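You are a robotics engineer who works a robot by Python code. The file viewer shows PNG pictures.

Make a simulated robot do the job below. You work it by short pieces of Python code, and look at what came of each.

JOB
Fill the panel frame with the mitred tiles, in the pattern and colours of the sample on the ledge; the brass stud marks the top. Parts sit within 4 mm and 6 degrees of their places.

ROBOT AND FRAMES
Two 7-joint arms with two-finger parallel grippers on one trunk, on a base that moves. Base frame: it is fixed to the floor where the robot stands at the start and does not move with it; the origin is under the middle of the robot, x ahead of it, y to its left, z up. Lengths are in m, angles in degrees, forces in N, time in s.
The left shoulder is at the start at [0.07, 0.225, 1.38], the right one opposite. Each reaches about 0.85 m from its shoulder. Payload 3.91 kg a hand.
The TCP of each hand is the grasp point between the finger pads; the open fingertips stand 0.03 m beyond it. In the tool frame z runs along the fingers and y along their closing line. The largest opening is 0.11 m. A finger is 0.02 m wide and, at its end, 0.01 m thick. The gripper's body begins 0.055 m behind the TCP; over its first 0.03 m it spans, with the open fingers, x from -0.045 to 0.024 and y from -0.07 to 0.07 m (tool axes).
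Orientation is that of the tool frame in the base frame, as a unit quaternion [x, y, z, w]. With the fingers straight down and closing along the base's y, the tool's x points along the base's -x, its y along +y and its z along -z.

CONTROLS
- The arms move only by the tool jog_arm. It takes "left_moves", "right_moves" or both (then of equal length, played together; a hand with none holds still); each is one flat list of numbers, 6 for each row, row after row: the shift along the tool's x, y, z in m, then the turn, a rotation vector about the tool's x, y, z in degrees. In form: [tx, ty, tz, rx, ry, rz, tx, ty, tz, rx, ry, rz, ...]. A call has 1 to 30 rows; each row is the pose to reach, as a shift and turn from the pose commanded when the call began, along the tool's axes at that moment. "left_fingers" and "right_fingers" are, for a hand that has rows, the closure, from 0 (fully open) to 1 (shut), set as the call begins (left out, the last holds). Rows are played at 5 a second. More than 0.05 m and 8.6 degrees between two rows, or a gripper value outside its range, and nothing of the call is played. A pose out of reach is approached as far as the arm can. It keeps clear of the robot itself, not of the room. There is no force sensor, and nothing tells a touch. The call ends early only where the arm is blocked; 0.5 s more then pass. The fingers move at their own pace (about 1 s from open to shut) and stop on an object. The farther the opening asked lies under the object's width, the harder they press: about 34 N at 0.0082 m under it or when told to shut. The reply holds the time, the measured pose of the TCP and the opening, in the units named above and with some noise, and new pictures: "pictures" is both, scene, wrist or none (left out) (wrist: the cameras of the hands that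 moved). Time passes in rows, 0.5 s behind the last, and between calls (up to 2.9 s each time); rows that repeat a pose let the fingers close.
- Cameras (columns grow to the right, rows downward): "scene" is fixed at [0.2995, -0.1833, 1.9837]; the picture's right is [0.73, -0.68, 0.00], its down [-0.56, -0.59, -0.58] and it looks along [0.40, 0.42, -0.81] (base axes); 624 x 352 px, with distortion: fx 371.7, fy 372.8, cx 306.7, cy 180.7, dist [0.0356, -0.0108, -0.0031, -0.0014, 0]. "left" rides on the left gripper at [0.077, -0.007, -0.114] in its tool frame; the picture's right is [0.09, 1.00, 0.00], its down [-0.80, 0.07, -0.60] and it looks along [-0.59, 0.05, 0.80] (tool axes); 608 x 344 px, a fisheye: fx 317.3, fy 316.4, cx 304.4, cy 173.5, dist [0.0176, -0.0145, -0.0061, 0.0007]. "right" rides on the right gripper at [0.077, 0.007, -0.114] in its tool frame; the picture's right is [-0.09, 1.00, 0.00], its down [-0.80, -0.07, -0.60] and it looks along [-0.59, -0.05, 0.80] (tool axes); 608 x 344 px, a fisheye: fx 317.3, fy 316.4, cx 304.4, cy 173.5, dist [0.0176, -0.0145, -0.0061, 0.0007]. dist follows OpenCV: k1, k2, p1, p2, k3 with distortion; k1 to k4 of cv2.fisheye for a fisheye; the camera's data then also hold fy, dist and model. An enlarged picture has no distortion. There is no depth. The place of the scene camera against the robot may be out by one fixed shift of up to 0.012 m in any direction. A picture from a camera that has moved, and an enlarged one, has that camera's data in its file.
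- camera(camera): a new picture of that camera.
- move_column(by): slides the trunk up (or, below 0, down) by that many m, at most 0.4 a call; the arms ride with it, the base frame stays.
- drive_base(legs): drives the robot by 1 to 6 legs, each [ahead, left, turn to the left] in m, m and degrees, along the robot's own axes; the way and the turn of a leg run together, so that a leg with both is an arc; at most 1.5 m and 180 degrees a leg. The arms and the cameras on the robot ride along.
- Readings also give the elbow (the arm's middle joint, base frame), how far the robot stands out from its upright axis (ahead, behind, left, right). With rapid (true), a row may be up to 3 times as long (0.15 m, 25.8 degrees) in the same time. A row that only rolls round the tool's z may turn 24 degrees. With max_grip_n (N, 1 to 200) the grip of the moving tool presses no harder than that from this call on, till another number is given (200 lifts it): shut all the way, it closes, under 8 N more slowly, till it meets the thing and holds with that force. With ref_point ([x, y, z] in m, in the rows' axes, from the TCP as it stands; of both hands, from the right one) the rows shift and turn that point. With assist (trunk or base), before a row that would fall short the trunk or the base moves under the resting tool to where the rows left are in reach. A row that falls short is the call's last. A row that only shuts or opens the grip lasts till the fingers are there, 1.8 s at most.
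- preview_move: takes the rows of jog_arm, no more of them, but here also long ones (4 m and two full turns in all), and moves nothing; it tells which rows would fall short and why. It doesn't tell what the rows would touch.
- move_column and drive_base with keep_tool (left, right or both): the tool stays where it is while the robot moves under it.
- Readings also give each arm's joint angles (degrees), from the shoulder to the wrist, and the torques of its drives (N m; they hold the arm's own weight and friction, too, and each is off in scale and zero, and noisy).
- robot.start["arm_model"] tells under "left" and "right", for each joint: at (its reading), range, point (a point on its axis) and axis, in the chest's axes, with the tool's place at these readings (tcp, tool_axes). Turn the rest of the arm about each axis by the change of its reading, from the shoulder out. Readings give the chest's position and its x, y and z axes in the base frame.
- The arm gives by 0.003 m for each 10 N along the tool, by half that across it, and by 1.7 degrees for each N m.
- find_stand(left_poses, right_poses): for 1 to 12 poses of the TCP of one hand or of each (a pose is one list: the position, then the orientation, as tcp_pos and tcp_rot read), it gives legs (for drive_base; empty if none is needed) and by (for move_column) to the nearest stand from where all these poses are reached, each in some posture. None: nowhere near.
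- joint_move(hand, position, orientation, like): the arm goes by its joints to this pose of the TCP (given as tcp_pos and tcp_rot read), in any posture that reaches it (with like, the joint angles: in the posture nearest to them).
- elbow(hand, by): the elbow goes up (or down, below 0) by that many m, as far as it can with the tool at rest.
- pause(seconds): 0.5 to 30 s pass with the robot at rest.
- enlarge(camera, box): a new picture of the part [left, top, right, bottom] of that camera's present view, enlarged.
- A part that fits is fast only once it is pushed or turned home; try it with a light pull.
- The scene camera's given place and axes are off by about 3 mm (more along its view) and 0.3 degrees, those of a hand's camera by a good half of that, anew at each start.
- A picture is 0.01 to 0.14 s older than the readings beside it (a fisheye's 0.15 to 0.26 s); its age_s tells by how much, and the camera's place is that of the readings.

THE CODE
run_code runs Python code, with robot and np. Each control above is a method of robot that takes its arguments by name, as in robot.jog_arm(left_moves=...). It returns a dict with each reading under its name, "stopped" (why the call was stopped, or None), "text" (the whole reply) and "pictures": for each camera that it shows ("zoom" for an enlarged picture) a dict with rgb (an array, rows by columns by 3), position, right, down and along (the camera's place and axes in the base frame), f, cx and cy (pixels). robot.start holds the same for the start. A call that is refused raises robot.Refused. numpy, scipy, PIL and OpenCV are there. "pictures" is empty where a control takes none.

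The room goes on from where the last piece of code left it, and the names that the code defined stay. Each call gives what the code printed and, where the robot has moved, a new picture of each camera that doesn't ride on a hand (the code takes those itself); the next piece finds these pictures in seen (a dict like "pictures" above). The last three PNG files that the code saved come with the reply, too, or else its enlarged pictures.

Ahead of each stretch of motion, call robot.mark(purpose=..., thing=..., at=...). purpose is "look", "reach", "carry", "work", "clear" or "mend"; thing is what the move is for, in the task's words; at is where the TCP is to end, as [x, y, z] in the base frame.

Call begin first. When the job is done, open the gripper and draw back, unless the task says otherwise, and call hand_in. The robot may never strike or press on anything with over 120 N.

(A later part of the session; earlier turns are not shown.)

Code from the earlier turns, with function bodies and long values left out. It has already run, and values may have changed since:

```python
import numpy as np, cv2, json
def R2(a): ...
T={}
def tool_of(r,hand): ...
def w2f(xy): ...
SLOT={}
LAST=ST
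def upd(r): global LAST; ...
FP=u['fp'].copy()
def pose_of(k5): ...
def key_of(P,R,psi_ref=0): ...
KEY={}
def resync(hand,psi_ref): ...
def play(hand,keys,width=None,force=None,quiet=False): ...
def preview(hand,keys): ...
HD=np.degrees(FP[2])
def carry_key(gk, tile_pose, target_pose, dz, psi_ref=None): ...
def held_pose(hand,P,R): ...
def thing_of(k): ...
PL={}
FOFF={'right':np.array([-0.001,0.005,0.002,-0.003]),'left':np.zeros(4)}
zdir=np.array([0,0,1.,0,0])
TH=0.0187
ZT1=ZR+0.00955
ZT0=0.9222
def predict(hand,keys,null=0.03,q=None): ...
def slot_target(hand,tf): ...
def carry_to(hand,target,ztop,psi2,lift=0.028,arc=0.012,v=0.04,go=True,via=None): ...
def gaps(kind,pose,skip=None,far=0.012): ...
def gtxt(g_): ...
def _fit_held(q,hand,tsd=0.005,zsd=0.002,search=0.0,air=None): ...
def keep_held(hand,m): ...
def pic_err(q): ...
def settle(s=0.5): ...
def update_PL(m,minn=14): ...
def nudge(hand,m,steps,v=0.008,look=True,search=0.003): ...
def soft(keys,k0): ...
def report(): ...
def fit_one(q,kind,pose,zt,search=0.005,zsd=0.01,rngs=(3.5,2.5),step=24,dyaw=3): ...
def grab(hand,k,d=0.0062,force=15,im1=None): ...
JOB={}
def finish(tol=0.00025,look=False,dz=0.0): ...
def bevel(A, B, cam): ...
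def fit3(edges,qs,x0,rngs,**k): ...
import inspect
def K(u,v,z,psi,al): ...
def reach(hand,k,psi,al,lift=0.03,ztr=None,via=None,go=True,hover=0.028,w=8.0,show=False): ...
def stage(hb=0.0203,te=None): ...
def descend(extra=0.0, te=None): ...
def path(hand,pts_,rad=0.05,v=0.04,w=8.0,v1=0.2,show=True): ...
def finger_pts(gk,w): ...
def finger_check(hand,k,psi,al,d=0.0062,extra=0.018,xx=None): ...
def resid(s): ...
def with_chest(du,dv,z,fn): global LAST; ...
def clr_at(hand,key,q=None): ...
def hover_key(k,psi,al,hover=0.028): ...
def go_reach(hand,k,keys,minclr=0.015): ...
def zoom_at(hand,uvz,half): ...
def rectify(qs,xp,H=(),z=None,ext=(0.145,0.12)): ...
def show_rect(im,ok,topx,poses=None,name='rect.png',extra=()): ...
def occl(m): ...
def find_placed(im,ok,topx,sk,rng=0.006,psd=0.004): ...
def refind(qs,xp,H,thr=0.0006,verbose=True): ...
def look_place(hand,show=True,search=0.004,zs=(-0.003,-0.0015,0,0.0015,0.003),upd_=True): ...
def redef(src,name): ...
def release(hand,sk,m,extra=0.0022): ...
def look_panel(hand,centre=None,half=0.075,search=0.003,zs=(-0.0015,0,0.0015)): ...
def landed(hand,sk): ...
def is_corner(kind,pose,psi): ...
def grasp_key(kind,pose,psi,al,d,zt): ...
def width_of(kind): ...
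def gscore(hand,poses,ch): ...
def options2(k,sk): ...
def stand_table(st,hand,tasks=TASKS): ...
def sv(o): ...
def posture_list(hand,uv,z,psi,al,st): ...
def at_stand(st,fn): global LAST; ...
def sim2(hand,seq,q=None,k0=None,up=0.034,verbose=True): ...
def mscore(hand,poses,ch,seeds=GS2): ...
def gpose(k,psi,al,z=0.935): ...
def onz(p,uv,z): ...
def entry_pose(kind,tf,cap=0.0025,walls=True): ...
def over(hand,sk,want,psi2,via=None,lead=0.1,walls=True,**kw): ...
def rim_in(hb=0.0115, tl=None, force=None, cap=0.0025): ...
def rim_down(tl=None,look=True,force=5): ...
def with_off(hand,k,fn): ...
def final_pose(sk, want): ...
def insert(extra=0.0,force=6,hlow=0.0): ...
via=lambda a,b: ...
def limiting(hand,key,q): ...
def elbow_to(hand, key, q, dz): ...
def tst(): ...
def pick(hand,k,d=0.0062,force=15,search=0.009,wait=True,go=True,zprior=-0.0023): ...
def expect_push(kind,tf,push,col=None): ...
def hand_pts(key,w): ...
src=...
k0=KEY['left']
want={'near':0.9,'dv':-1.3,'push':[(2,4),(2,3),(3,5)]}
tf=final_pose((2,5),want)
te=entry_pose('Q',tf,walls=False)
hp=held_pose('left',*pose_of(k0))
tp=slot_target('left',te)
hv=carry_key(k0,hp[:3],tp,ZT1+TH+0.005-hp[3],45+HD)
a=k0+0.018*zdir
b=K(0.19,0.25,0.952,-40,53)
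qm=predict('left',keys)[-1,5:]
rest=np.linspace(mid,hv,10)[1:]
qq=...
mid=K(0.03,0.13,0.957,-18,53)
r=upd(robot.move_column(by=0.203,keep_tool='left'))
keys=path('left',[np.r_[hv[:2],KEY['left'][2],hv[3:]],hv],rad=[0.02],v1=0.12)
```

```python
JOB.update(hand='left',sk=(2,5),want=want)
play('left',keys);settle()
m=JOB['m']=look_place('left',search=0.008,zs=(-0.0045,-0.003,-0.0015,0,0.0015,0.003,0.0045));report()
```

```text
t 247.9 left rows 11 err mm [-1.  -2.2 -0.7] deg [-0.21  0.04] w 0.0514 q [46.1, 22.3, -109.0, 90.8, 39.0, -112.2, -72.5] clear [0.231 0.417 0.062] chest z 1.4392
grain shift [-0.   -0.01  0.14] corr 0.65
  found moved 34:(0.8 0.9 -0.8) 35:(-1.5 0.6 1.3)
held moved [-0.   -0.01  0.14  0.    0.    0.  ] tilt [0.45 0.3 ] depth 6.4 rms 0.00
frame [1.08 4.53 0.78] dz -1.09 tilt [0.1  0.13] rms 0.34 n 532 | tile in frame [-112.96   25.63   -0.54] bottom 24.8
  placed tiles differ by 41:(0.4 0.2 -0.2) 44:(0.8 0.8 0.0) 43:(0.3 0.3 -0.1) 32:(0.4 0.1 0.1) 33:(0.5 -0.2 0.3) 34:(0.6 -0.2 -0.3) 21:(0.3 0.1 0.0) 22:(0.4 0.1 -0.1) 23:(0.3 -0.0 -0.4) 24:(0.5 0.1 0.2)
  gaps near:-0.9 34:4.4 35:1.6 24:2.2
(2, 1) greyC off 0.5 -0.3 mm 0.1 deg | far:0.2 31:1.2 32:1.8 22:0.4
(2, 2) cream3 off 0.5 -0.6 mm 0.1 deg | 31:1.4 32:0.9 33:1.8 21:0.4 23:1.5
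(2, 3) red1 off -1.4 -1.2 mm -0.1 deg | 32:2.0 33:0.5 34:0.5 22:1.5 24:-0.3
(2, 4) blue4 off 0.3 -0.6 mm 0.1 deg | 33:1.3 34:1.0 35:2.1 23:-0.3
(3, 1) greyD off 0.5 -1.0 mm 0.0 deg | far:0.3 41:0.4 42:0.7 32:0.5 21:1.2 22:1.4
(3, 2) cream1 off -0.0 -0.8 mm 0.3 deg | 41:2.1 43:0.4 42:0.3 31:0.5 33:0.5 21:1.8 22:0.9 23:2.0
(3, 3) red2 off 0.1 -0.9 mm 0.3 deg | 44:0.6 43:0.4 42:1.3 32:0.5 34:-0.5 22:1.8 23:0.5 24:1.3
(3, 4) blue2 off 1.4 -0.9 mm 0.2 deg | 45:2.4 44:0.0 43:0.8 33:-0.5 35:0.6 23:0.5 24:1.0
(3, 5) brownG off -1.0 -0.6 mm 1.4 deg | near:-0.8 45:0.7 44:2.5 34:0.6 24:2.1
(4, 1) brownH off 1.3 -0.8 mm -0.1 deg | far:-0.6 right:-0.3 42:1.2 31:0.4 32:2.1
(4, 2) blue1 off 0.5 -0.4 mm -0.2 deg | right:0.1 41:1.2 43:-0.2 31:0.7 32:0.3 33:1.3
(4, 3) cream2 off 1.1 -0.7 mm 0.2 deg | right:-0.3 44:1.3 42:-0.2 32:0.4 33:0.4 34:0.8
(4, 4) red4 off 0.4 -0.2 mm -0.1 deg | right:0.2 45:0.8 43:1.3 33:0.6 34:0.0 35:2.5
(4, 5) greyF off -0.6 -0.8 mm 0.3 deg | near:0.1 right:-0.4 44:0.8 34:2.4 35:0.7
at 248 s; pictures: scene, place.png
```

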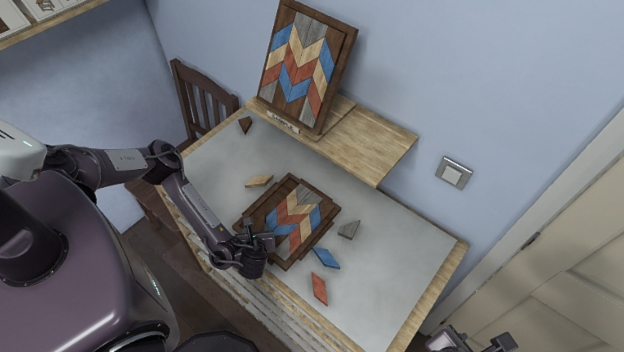

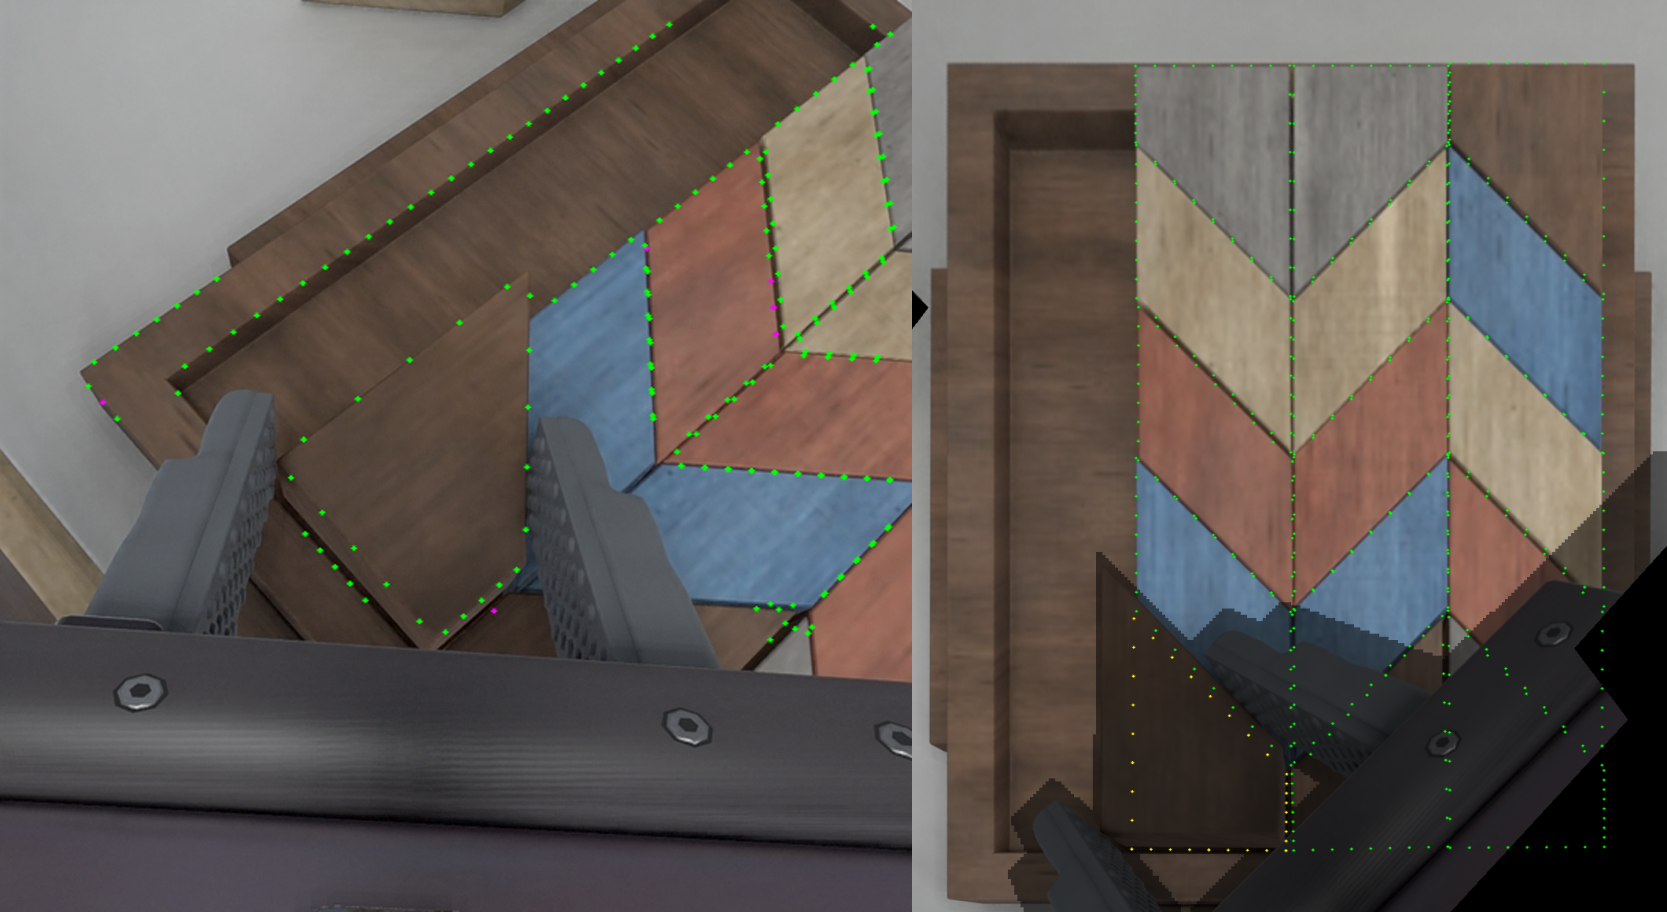

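```python
PL[(3,5)]['pose']=SLOT[(3,5)]['pose']+[-0.0003,-0.0009,0.006];PL[(3,5)]['fresh']=False;PL[(3,5)]['sd']=0.0003
JOB['want']={'near':1.3,'dv':-1.0,'push':[(2,4),(2,3)]}
m=rim_in(hb=0.0115)
```

```text
entry [-1.3545  1.9869] near:-0.1 34:4.1 35:2.5 24:2.5 | low near:1.3 34:1.7 35:0.5 24:0.1
t 249.7 left rows 4 err mm [-1.1 -2.  -0.3] deg [ 0.07 -0.17] w 0.0514 q [44.0, 20.9, -107.7, 87.2, 38.9, -110.6, -72.3] clear [0.232 0.414 0.049] chest z 1.4392
grain shift [-0.02 -0.02  0.16] corr 0.66
  found moved 44:(-0.8 -0.9 0.5)
held moved [-0.01 -0.03  0.16  0.    0.    0.  ] tilt [0.39 0.28] depth 6.4 rms 0.00
frame [0.98 3.99 0.35] dz -1.17 tilt [0.06 0.07] rms 0.43 n 528 | tile in frame [-111.07   23.54    0.34] bottom 11.6
  placed tiles differ by 44:(1.6 1.2 -0.2) 43:(0.4 0.2 -0.1) 31:(0.3 0.2 0.1) 32:(0.3 0.1 0.1) 33:(0.4 -0.1 0.2) 34:(0.3 -0.1 -0.0) 21:(0.3 0.1 0.0)
  gaps near:1.1 34:1.6 35:0.3 24:0.1
  commanded [  1.93  -1.78 -13.3 ] missed by [-0.04 -0.31  0.09  0.34] F [-0.6  0.2 -1. ]
at 250 s; pictures: scene, place.png
```

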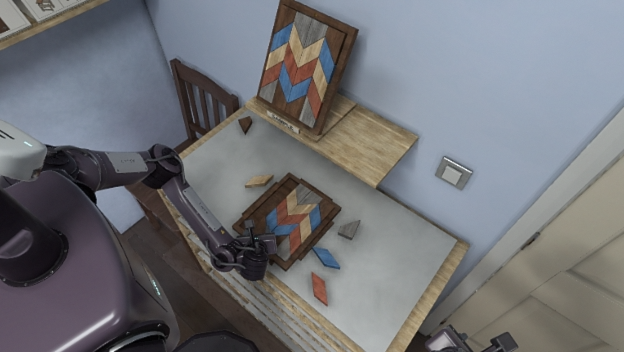

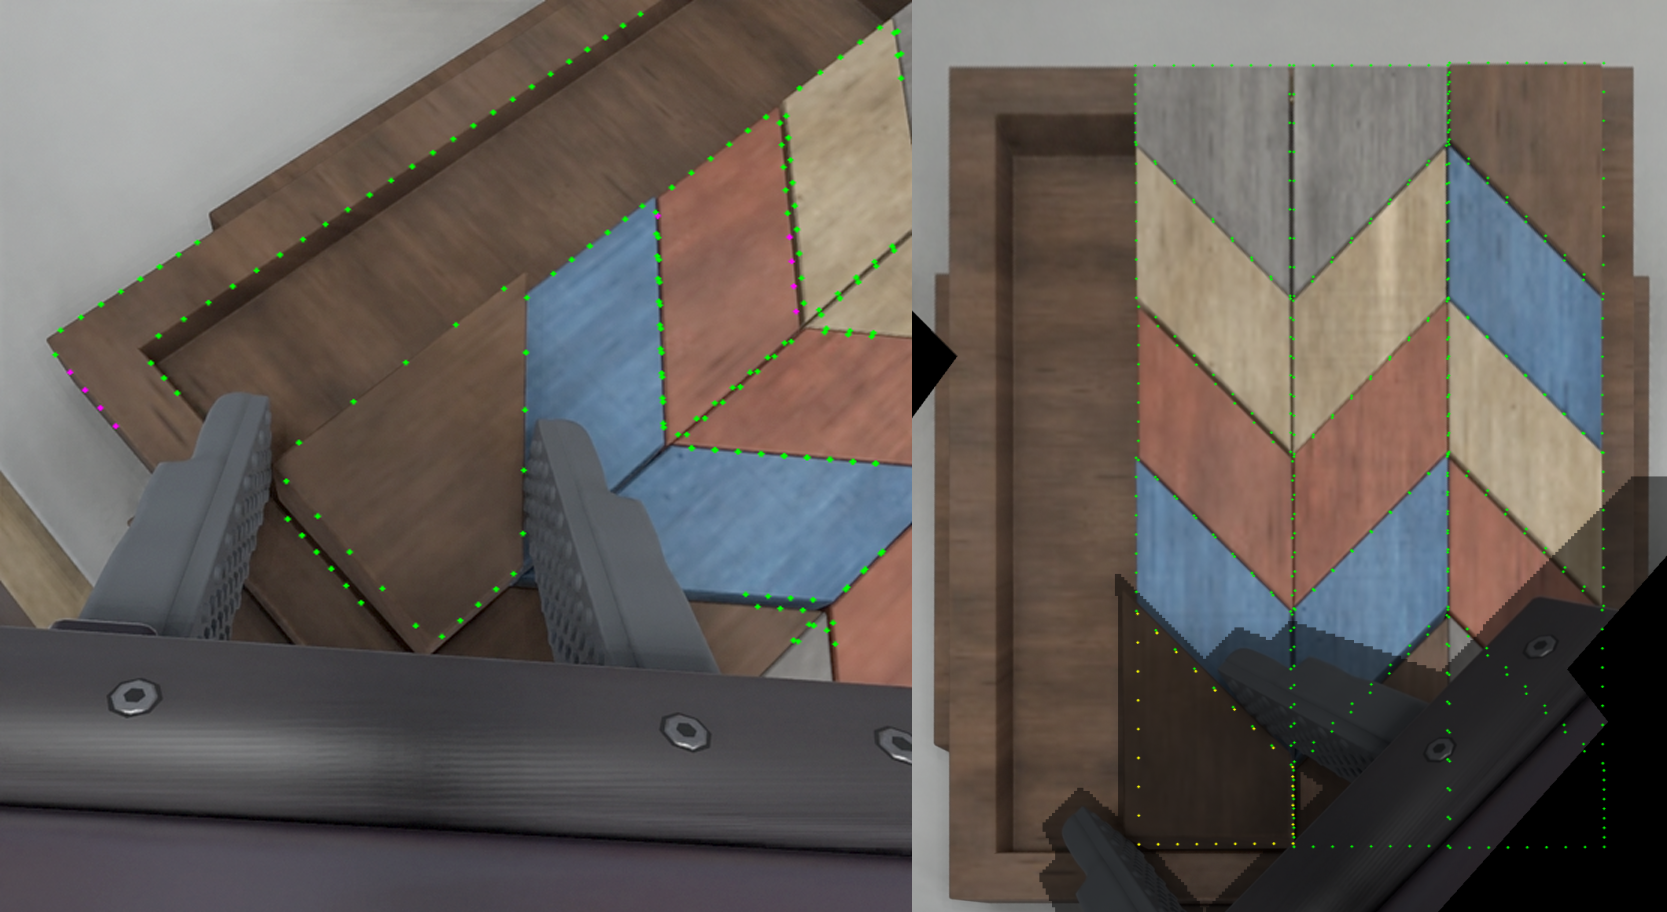

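```python
tl=JOB['m']['rel'].copy();tl[2]=0.003
m=rim_down(tl=tl,force=7)
```

```text
t 251.5 left rows 3 err mm [-1.8 -2.1 -0.1] deg [ 0.06 -0.12] w 0.0516 q [43.6, 20.7, -107.5, 86.5, 38.8, -110.1, -72.4] clear [0.234 0.415 0.046] chest z 1.4392
grain shift [-0.01 -0.03  0.17] corr 0.66
  found moved 44:(-1.2 -1.1 0.3)
held moved [-0.01 -0.03  0.17  0.    0.    0.  ] tilt [0.46 0.38] depth 6.4 rms 0.00
frame [1.28 3.48 0.23] dz -1.73 tilt [0.03 0.03] rms 0.42 n 524 | tile in frame [-111.33   23.84    0.38] bottom 8.2
  placed tiles differ by 41:(-0.3 0.2 -0.1) 44:(1.6 1.2 -0.3) 43:(0.3 0.0 -0.0) 33:(0.3 -0.1 0.1)
  gaps near:0.8 34:2.1 35:0.6 24:0.6
  missed by [-0.25  0.3   0.56] F [-0.4 -0.5  0.7]
at 252 s; pictures: scene, place.png
```

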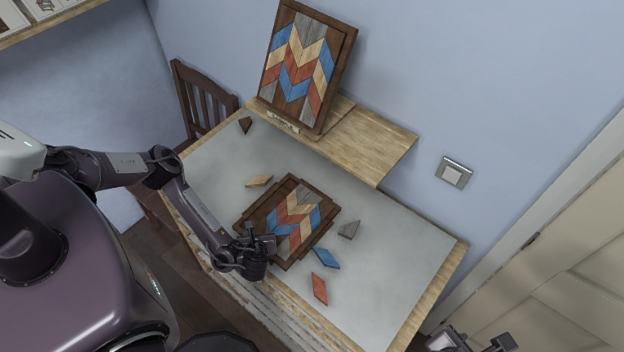

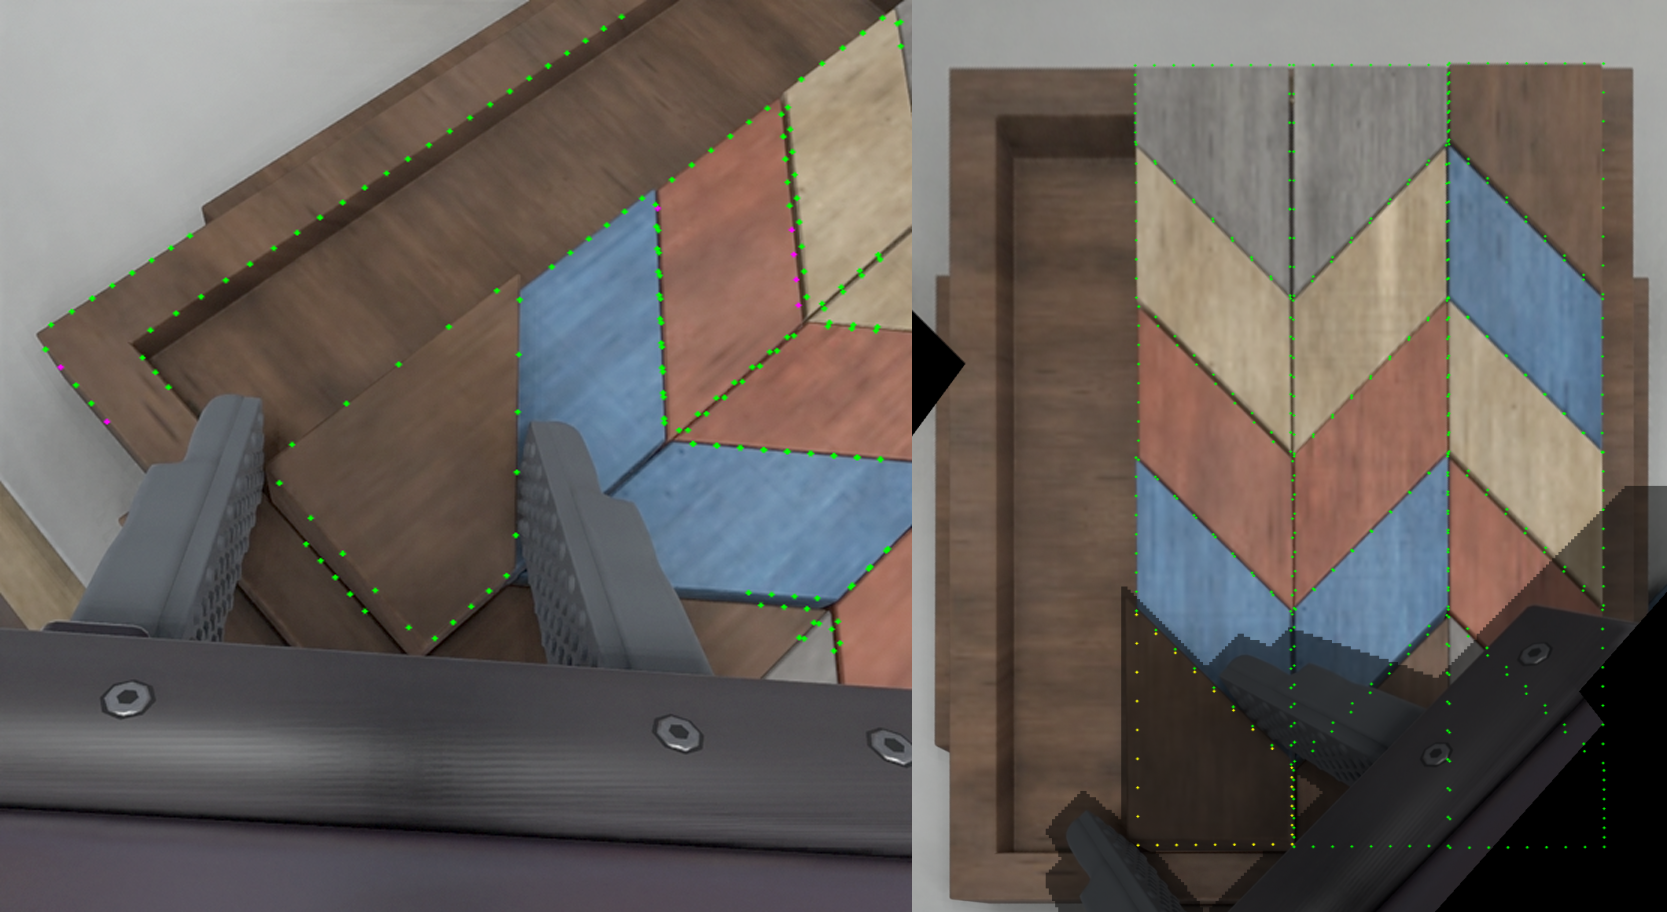

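```python
release('left',(2,5),JOB['m'])
print(finger_check('left','brownA',21,46),finger_check('left','brownA',66,40),finger_check('left','blue3',-107,35),finger_check('left','cream4',-43,32),finger_check('left','red3',-134,22),finger_check('left','greyE',14,30),finger_check('left','greyE',-31,35))
k1=KEY['left']+0.025*zdir
for s_ in [('brownA',(1,1),21,-45,44),('brownA',(1,1),21,-45,49),('brownA',(1,1),66,0,40),('brownA',(1,1),66,0,46)]: sim2('left',[s_],k0=k1)
W,q_,k_=sim2('left',[('brownA',(1,1),21,-45,46),('blue3',(1,2),-107,-45,34),('cream4',(1,3),-43,-45,32),('red3',(1,4),-134,-45,24)],k0=k1)
for s_ in [('greyE',(1,5),14,0,28),('greyE',(1,5),14,0,35),('greyE',(1,5),-31,-45,33)]: sim2('left',[s_],k0=k_,q=q_)
```

```text
t 252.7 left rows 1 err mm [-2.3 -1.5  0.4] deg [ 0.29 -0.01] w 0.0558 q [43.6, 20.8, -107.6, 86.7, 38.8, -110.2, -72.4] clear [0.234 0.415 0.046] chest z 1.4392
{'frame': np.float64(252.3)} {'frame': np.float64(272.7)} {'red3': 26.6, 'greyE': 55.0, 'frame': np.float64(48.6)} {'frame': np.float64(23.2)} {'blue3': 57.5, 'frame': np.float64(82.5)} {'blue3': 80.2, 'frame': np.float64(20.3)} {'blue3': 75.0, 'frame': np.float64(25.9)}
brownA  (1, 1) 21>-45 a44 | ok 1 mg 8 clr 0.047 [  44.   33.  -30.   16.  -12.  -15. -124.] | ok 1 mg 33 clr 0.041 low 0.053 [  30.   44.  -49.   69.  -29.   -5. -133.]
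brownA  (1, 1) 21>-45 a49 | ok 1 mg 7 clr 0.057 [  43.   37.  -55.   23.   -7.  -12. -100.] | ok 1 mg 37 clr 0.045 low 0.047 [  38.   49.  -69.   70.  -14.    2. -122.]
brownA  (1, 1) 66>0 a40 | ok 0 mg 0 clr -0.007 [ 58.  21. -38.   2.   0. -45. -96.] | ok 0 mg 0 clr -0.055 low 0.058 [  81.  -18. -147.   20.   11.  109. -172.]
brownA  (1, 1) 66>0 a46 | ok 0 mg 1 clr 0.001 [ 56.  20. -47.   3.   0. -45. -87.] | ok 0 mg 0 clr 0.000 low 0.048 [  53.   16.  147.    2.  -84.  115. -143.]
brownA  (1, 1) 21>-45 a46 | ok 1 mg 7 clr 0.056 [  45.   36.  -52.   20.  -11.  -11. -103.] | ok 1 mg 34 clr 0.042 low 0.051 [  38.   48.  -67.   70.  -19.   -0. -123.]
blue3   (1, 2) -107>-45 a34 | ok 1 mg 28 clr 0.034 [  66.    9. -103.   47.  -42.   22. -144.] | ok 1 mg 31 clr 0.039 low 0.064 [  55.   53.  -91.   83.  -23.   -9. -106.]
cream4  (1, 3) -43>-45 a32 | ok 1 mg 56 clr 0.051 [  51.   61.  -89.   80.  -23.   -1. -110.] | ok 1 mg 48 clr 0.052 low 0.066 [  49.   58.  -87.   93.  -24.  -16. -106.]
red3    (1, 4) -134>-45 a24 | ok 1 mg 17 clr 0.085 [  72.   -6. -118.   47.  -48.   24. -151.] | ok 1 mg 21 clr 0.100 low 0.072 [  60.   58. -100.  100.  -31.  -21.  -95.]
greyE   (1, 5) 14>0 a28 | ok 1 mg 6 clr 0.036 [ 56. -17. -67.  15. -27. -50. -72.] | ok 1 mg 12 clr 0.036 low 0.069 [ 30.  55. -75. 112. -29. -61. -63.]
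greyE   (1, 5) 14>0 a35 | ok 1 mg 9 clr 0.042 [ 53. -14. -75.  24. -22. -55. -69.] | ok 1 mg 15 clr 0.042 low 0.063 [  45.   56. -101.  113.   -6.  -63.  -68.]
greyE   (1, 5) -31>-45 a33 | ok 1 mg 28 clr 0.037 [ 58.   5. -88.  44. -30. -26. -89.] | ok 1 mg 30 clr 0.037 low 0.065 [  45.   66.  -96.  111.  -11.  -26. -108.]
at 253 s; pictures: scene
```

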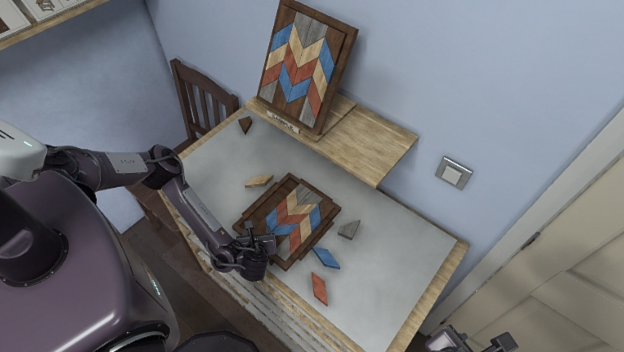

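```python
FOFF['left'][:2]=[0.0013,0.0035]
keys=with_off('left','brownA',lambda:reach('left','brownA',21,47,lift=0.025,ztr=0.96,via=[K(0.05,0.25,0.962,22,50)],show=True))
pick('left','brownA',go=False)
```

```text
reach brownA 16 rows; worst [3.78  0.058 0.108 0.065] every row is in reach end q [ 43.  44. -55.  33. -13. -17. -97.]
[-0.103  0.033] 0.951 46 53 [3.78  0.226 0.413 0.065] [  45.   23. -106.   91.   36. -111.  -71.]
[-0.088  0.055] 0.96 43 53 [7.146 0.21  0.4   0.074] [  46.   29. -105.   95.   34. -108.  -72.]
[-0.066  0.086] 0.96 40 52 [13.961  0.19   0.382  0.075] [  45.   36. -103.   98.   32. -101.  -75.]
[-0.044  0.118] 0.961 36 52 [21.587  0.17   0.364  0.076] [  44.   43. -100.  100.   31.  -93.  -78.]
[-0.021  0.149] 0.961 33 51 [29.977  0.15   0.345  0.077] [ 39.  49. -93. 101.  30. -85. -83.]
[0.001 0.18 ] 0.961 30 51 [38.837  0.13   0.327  0.078] [ 32.  54. -83. 101.  25. -76. -87.]
[0.023 0.211] 0.962 27 51 [44.778  0.11   0.307  0.079] [ 26.  57. -71.  99.  17. -68. -87.]
[0.047 0.241] 0.962 24 50 [47.709  0.088  0.284  0.08 ] [ 22.  60. -64.  96.   9. -61. -85.]
[0.072 0.27 ] 0.962 23 50 [52.177  0.068  0.258  0.081] [ 22.  61. -59.  92.   2. -54. -83.]
[0.099 0.298] 0.963 22 49 [58.052  0.058  0.231  0.082] [ 23.  61. -56.  86.  -3. -48. -82.]
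[0.126 0.326] 0.963 22 49 [65.302  0.064  0.202  0.083] [ 26.  59. -54.  79.  -7. -42. -83.]
[0.153 0.353] 0.963 22 48 [68.078  0.078  0.174  0.084] [ 29.  57. -53.  70. -10. -37. -85.]
[0.18  0.379] 0.963 22 48 [57.981  0.078  0.146  0.085] [ 33.  54. -53.  60. -12. -31. -88.]
[0.2 0.4] 0.96 22 47 [47.607  0.088  0.125  0.082] [ 38.  50. -53.  50. -14. -25. -92.]
[0.211 0.413] 0.95 21 47 [37.875  0.101  0.113  0.072] [ 41.  46. -54.  40. -13. -20. -95.]
[0.216 0.419] 0.944 21 47 [31.347  0.102  0.108  0.066] [ 43.  44. -55.  33. -13. -17. -97.]
t 256.9 left rows 16 err mm [-0.8 -2.5 -0.7] deg [-0.01 -0.26] w 0.0696 q [39.8, 45.6, -51.1, 38.9, -12.9, -19.3, -97.4] clear [0.106 0.108 0.065] chest z 1.4406
tile off [ 3.62  7.64  0.14 -1.43] rms 0.28 n 36
  -> [ 3.82  7.69  0.17 -1.86] rms 0.41
at 257 s; pictures: scene, pick.png
```

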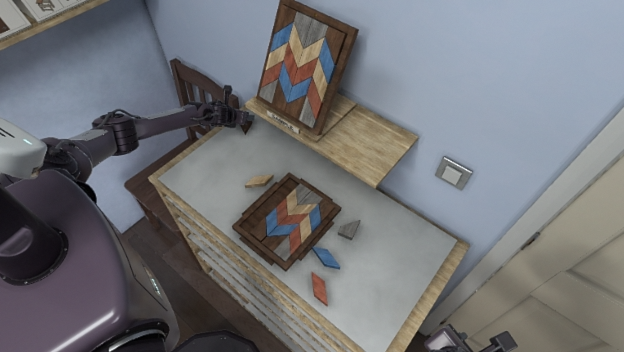

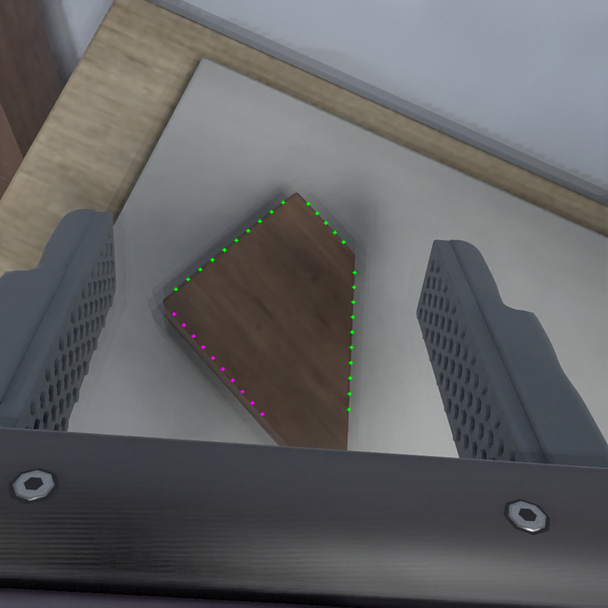

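```python
q=T['brownA']['q'];xx,s=fit_one(q,'P',T['brownA']['seen'][:3],ZT0-0.0015,search=0,zsd=0.004,step=16,rngs=(5,3,2));T['brownA']['seen']=xx;print(xx[3]-ZT0,s.rms)
grab('left','brownA',d=0.0063)
want={'far':1.0,'left':1.8,'push':[(2,1),(2,2),(3,1)]}
tf=final_pose((1,1),want);te=entry_pose('P',tf,walls=False)
keys=carry_to('left',slot_target('left',te),ZT1+TH+0.0055,-45+HD,arc=0.006,go=False);pr=predict('left',keys)
if pr[:,2].min()>0.025: m=over('left',(1,1),want,-45,arc=0.006,walls=False)
```

```text
-0.0014304132238148748 0.28039347255795277
t 259.3 left rows 4 err mm [-1.4 -2.3 -1. ] deg [-0.16 -0.26] w 0.0696 q [43.9, 37.4, -53.1, 22.3, -10.1, -11.7, -101.0] clear [0.108 0.106 0.036] chest z 1.4406
t 261.1 left rows 1 err mm [-0.5 -0.7 -1.4] deg [-0.08  0.1 ] w 0.0517 q [44.1, 37.1, -53.4, 21.8, -9.7, -11.6, -101.2] clear [0.108 0.105 0.035] chest z 1.4406
gripped: shift [-0.22  0.02 -0.03  0.35] depth 6.6 rms 0.44
carry 12 rows; worst [27.132  0.038  0.106  0.056] every row is in reach end q [  38.   51.  -66.   74.  -20.   -1. -122.]
final [-0.1995 -1.3067] far:1.0 left:1.8 21:-0.4 22:-0.1 | entry [-0.0091  2.9308] far:1.0 left:-1.1 21:2.5 22:2.8
carry 12 rows; worst [27.128  0.038  0.106  0.056] every row is in reach end q [  38.   51.  -66.   74.  -20.   -1. -122.]
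t 264.4 left rows 12 err mm [-3.1 -0.4 -1. ] deg [-0.11  0.21] w 0.0517 q [35.8, 51.0, -62.6, 75.4, -20.5, -1.3, -123.0] clear [0.049 0.2   0.069] chest z 1.4403
grain shift [-0.03  0.04  0.02] corr 0.83
held moved [ 0.04 -0.03  0.02  0.    0.    0.  ] tilt [-0.56  0.42] depth 6.7 rms 0.00
frame [3.08 3.63 0.4 ] dz -1.29 tilt [ 0.05 -0.2 ] rms 0.34 n 505 | tile in frame [110.12  75.8  179.58] bottom 24.6
  placed tiles differ by 41:(-0.5 -0.6 -0.1) 44:(-0.5 -0.1 0.0) 43:(-0.5 -0.3 -0.1) 42:(0.4 0.1 0.3) 31:(-0.4 -0.2 -0.2) 32:(-0.3 -0.3 -0.2) 34:(0.2 -0.5 0.2) 21:(-0.5 -0.3 0.1) 22:(-0.2 -0.3 0.1)
  gaps far:2.0 left:-1.2 21:2.2 22:2.6
at 265 s; pictures: scene, pick.png, place.png
```

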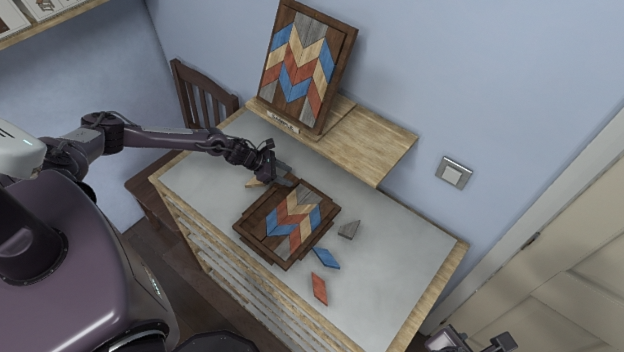

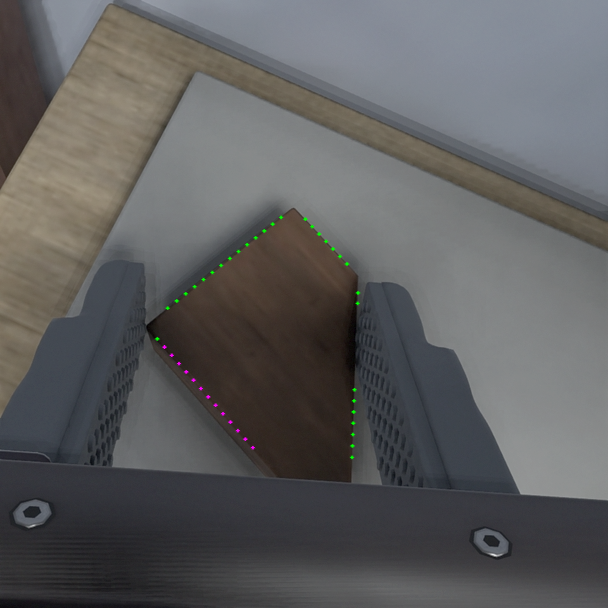

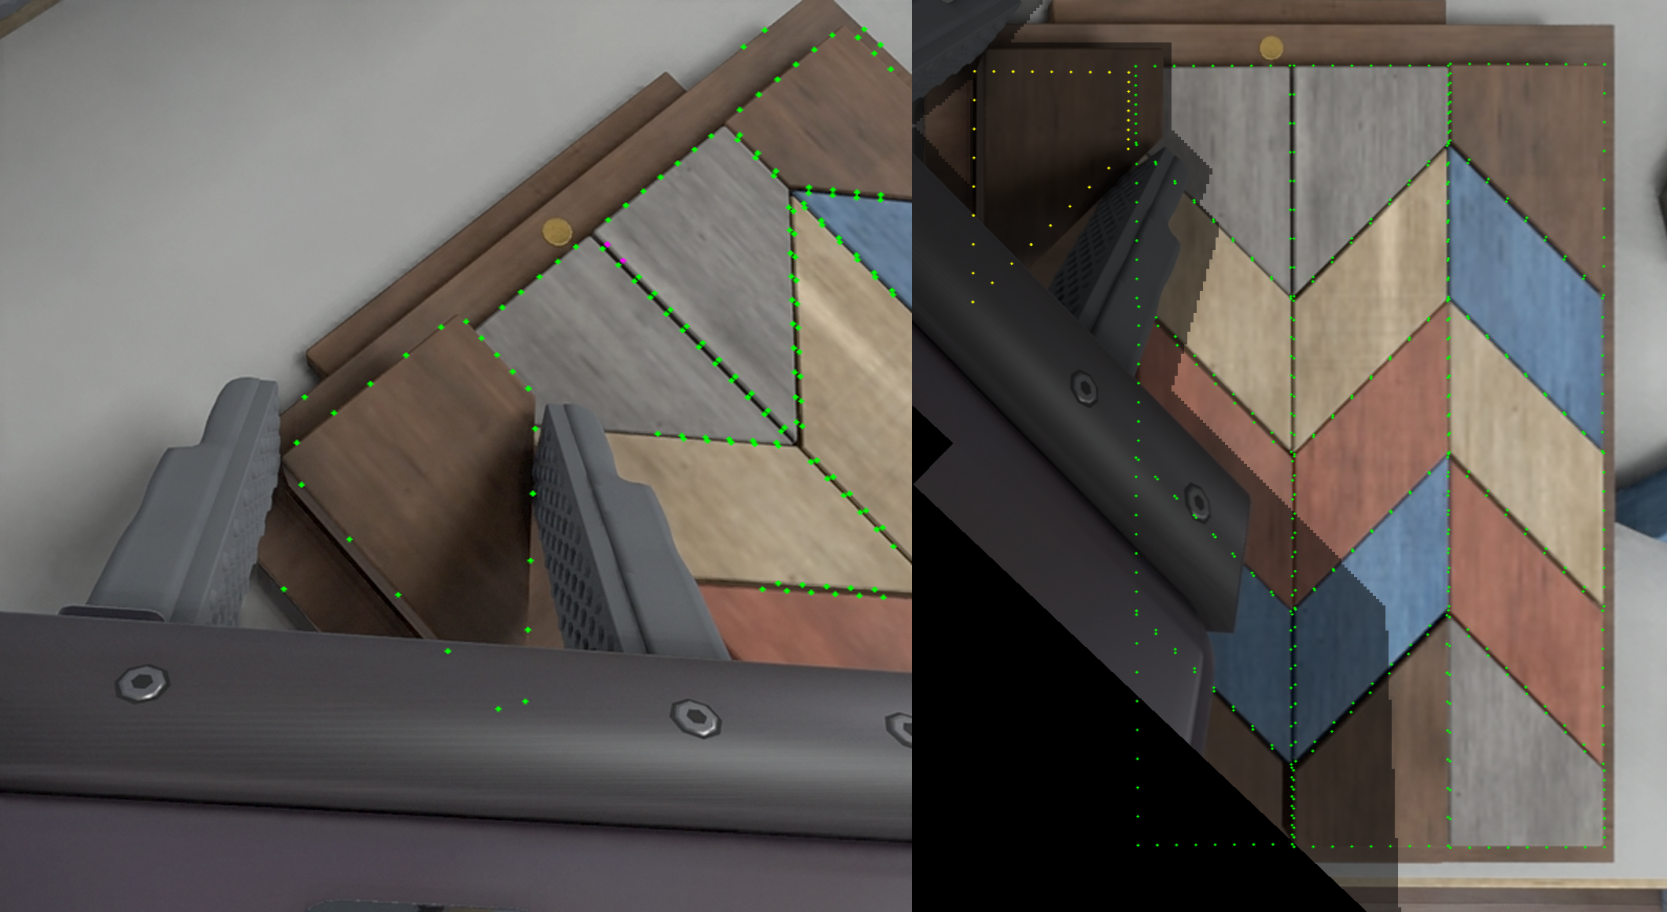

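```python
JOB['want']={'far':1.1,'left':1.6,'push':[(2,1),(2,2),(3,1)]}
m=rim_in(hb=0.0115)
```

```text
entry [-0.0094  2.5658] far:1.1 left:-1.0 21:2.5 22:2.8 | low far:1.1 left:1.6 21:-0.1 22:0.2
t 266.1 left rows 4 err mm [-1.1 -0.7 -0.6] deg [-0.06 -0.01] w 0.0517 q [35.5, 49.1, -63.3, 73.0, -19.2, -1.4, -123.9] clear [0.06  0.197 0.057] chest z 1.4403
grain shift [-0.06  0.01 -0.01] corr 0.82
held moved [ 0.06 -0.   -0.01  0.    0.    0.  ] tilt [-0.19  0.31] depth 6.6 rms 0.00
frame [3.02 4.25 0.51] dz -1.40 tilt [-0.02 -0.12] rms 0.34 n 527 | tile in frame [111.36  72.61 179.88] bottom 11.6
  placed tiles differ by 41:(-0.3 -0.6 -0.2) 44:(-0.3 -0.2 -0.1) 43:(-0.3 -0.4 -0.1) 42:(0.2 -0.3 0.2) 31:(-0.1 -0.6 -0.1) 32:(-0.2 -0.4 -0.1) 33:(-0.0 -0.3 -0.2) 34:(0.1 -0.5 0.2) 35:(-0.2 -0.5 -0.3) 21:(-0.3 -1.1 -0.1) 22:(0.1 -0.6 -0.2)
  gaps far:0.9 left:2.3 21:-0.4 22:-0.2
  commanded [  1.12  -2.36 -13.15] missed by [ 0.13 -0.83  0.09 -0.13] F [0.3 0.7 0.1]
at 267 s; pictures: scene, place.png
```

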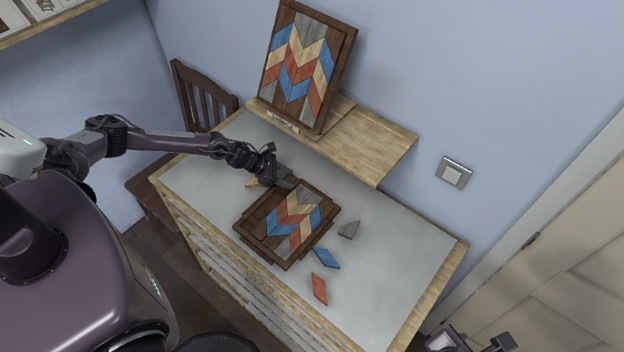

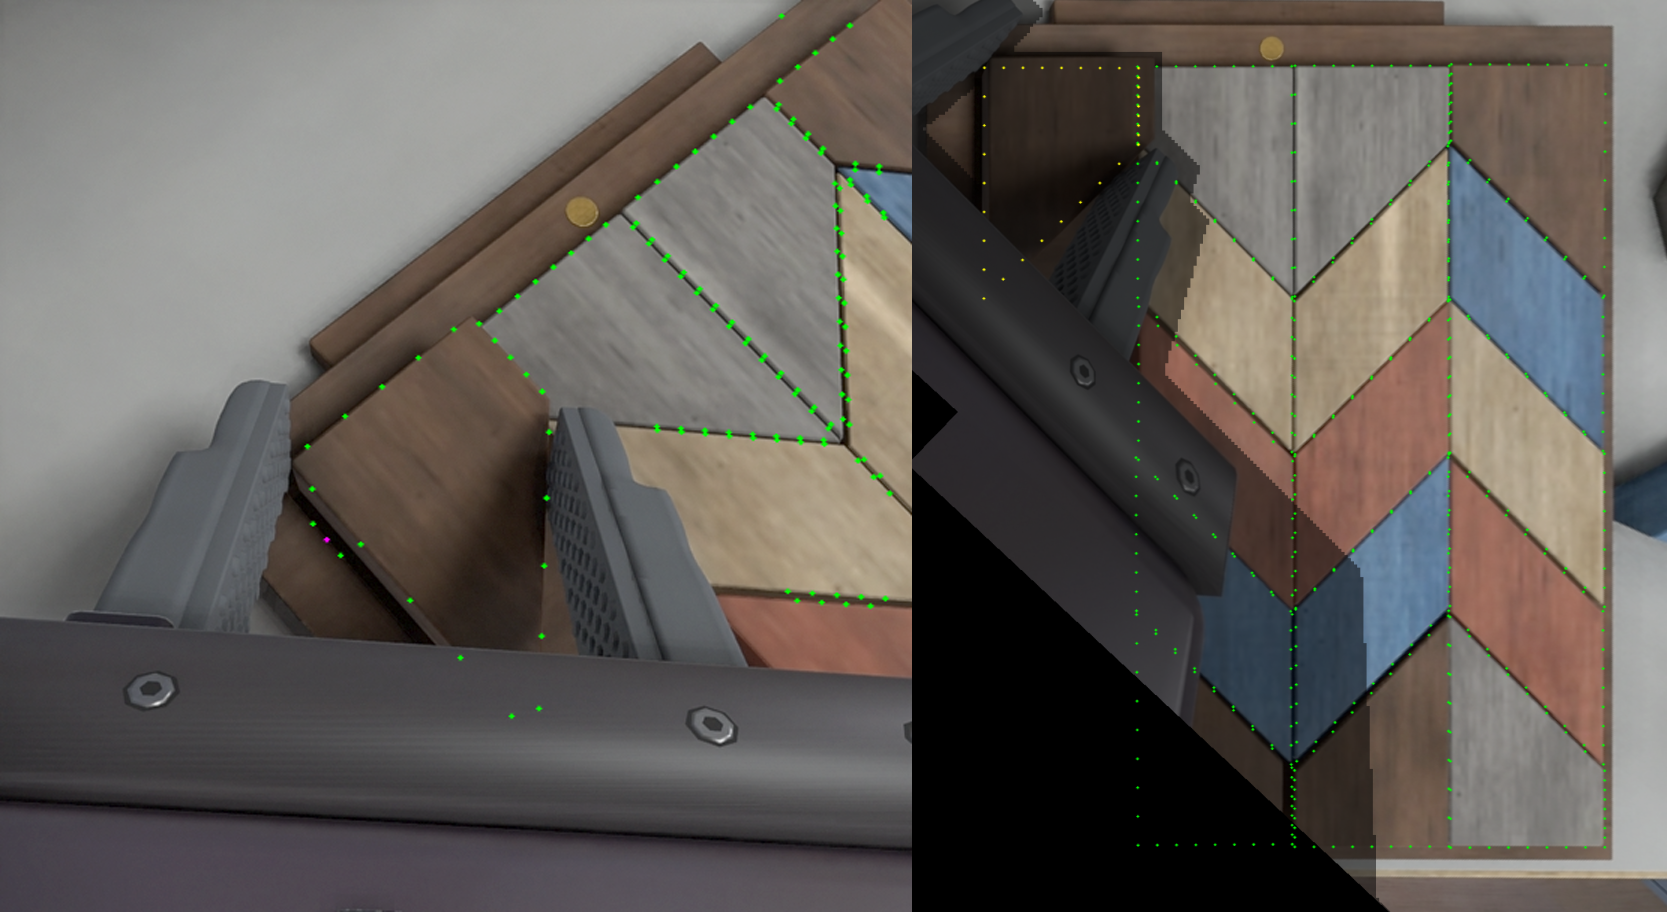

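```python
tl=JOB['m']['rel'].copy();tl[1]+=0.0005;tl[0]-=0.0001;tl[2]=np.pi
m=rim_down(tl=tl,force=7)
```

```text
t 267.5 left rows 3 err mm [-2.8 -1.1 -1.4] deg [-0.32  0.02] w 0.0516 q [35.4, 48.6, -63.5, 72.0, -18.9, -1.0, -124.3] clear [0.067 0.199 0.05 ] chest z 1.4403
grain shift [-0.05  0.06  0.01] corr 0.81
  found moved 34:(-1.1 0.7 -0.5)
held moved [ 0.05 -0.06  0.01  0.    0.    0.  ] tilt [-0.11  0.35] depth 6.6 rms 0.00
frame [3.27 3.99 0.44] dz -1.90 tilt [-0.05 -0.18] rms 0.33 n 529 | tile in frame [110.94  73.45 179.94] bottom 6.6
  placed tiles differ by 34:(1.1 -1.1 0.9) 35:(-0.4 -0.3 -0.1) 21:(-0.2 -0.5 -0.1) 22:(-0.1 -0.3 -0.1)
  gaps far:1.4 left:1.5 21:0.7 22:0.8
  missed by [-0.32  0.34  0.5 ] F [ 1.7 -1.1 -1.9]
at 268 s; pictures: scene, place.png
```

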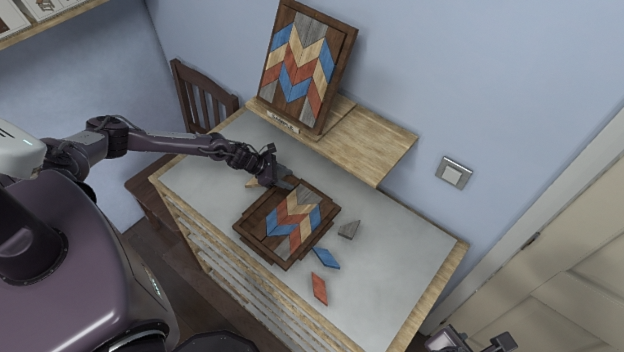

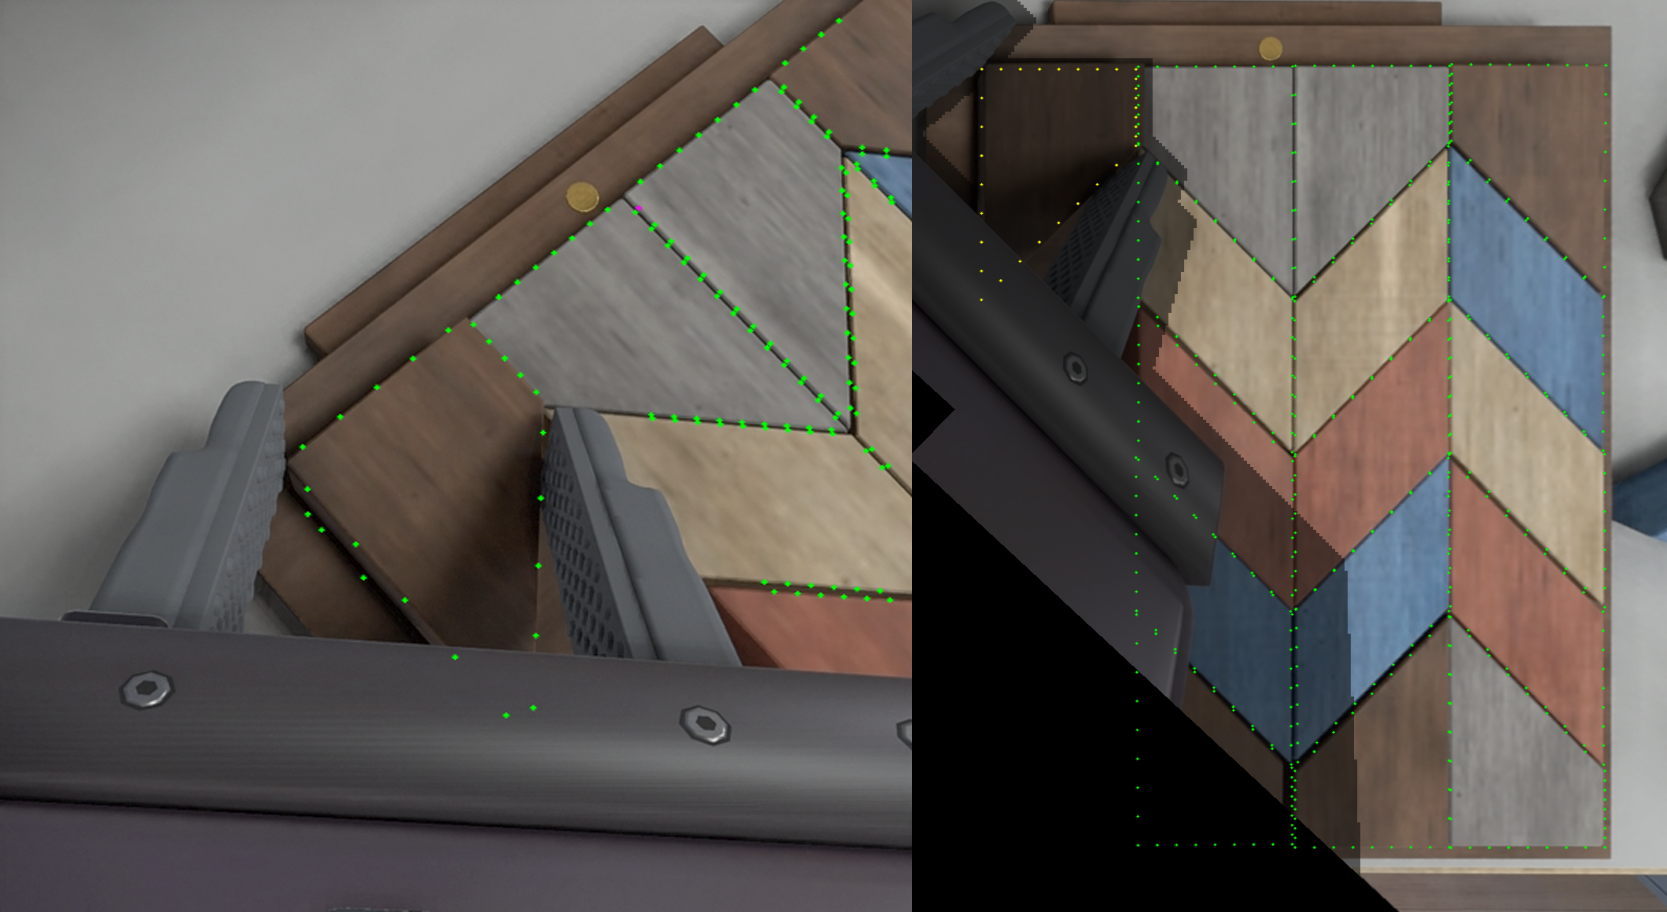

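```python
release('left',(1,1),JOB['m'])
keys=with_off('left','blue3',lambda:reach('left','blue3',-107,34,lift=0.025,ztr=0.96,via=[K(-0.01,-0.04,0.964,-72,40)],show=True,go=False))
if predict('left',keys)[:,2].min()>0.025:
    with_off('left','blue3',lambda:reach('left','blue3',-107,34,lift=0.025,ztr=0.96,via=[K(-0.01,-0.04,0.964,-72,40)]));pick('left','blue3',go=False)
```

```text
t 269.4 left rows 1 err mm [-1.4 -1.1  0.8] deg [-0.25 -0.4 ] w 0.058 q [35.6, 48.5, -63.5, 71.8, -19.2, -0.9, -124.3] clear [0.064 0.197 0.053] chest z 1.4403
reach blue3 12 rows; worst [25.406  0.03   0.197  0.07 ] every row is in reach end q [  66.   12.  -96.   51.  -48.   18. -146.]
[0.108 0.083] 0.948 -45 47 [49.111  0.047  0.197  0.07 ] [  37.   50.  -63.   74.  -21.   -2. -123.]
[0.091 0.066] 0.961 -48 46 [48.966  0.039  0.208  0.084] [  38.   51.  -64.   78.  -24.   -3. -123.]
[0.065 0.039] 0.961 -55 44 [47.181  0.049  0.224  0.087] [  39.   51.  -66.   81.  -27.   -3. -125.]
[0.039 0.011] 0.962 -61 43 [45.361  0.061  0.241  0.089] [  41.   50.  -68.   84.  -30.   -3. -127.]
[ 0.016 -0.019] 0.963 -68 41 [43.107  0.074  0.254  0.092] [  44.   48.  -70.   85.  -34.   -3. -129.]
[-0.001 -0.05 ] 0.964 -75 40 [40.382  0.081  0.262  0.094] [  47.   44.  -73.   83.  -38.   -3. -132.]
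[-0.012 -0.08 ] 0.964 -82 38 [37.262  0.069  0.263  0.096] [  51.   38.  -76.   79.  -42.   -1. -135.]
[-0.016 -0.109] 0.964 -90 37 [33.59   0.054  0.259  0.097] [  56.   32.  -80.   73.  -46.    3. -138.]
[-0.018 -0.137] 0.964 -97 36 [29.823  0.039  0.252  0.099] [  60.   25.  -84.   66.  -49.    7. -142.]
[-0.02  -0.159] 0.962 -103 35 [26.984  0.031  0.244  0.097] [  64.   19.  -89.   59.  -50.   12. -145.]
[-0.024 -0.173] 0.952 -106 34 [25.406  0.03   0.243  0.088] [  65.   14.  -93.   53.  -49.   15. -147.]
[-0.027 -0.178] 0.944 -107 34 [25.601  0.033  0.246  0.08 ] [  66.   12.  -96.   51.  -48.   18. -146.]
reach blue3 12 rows; worst [25.406  0.03   0.197  0.07 ] every row is in reach end q [  66.   12.  -96.   51.  -48.   18. -146.]
t 272.2 left rows 12 err mm [-0.3 -2.4 -0.7] deg [-0.15  0.02] w 0.053 q [61.3, 12.6, -85.1, 50.8, -54.4, 10.2, -153.4] clear [0.03  0.243 0.079] chest z 1.4413
tile off [ 2.12  3.15  0.23 -3.9 ] rms 0.45 n 46
at 273 s; pictures: scene, pick.png
```

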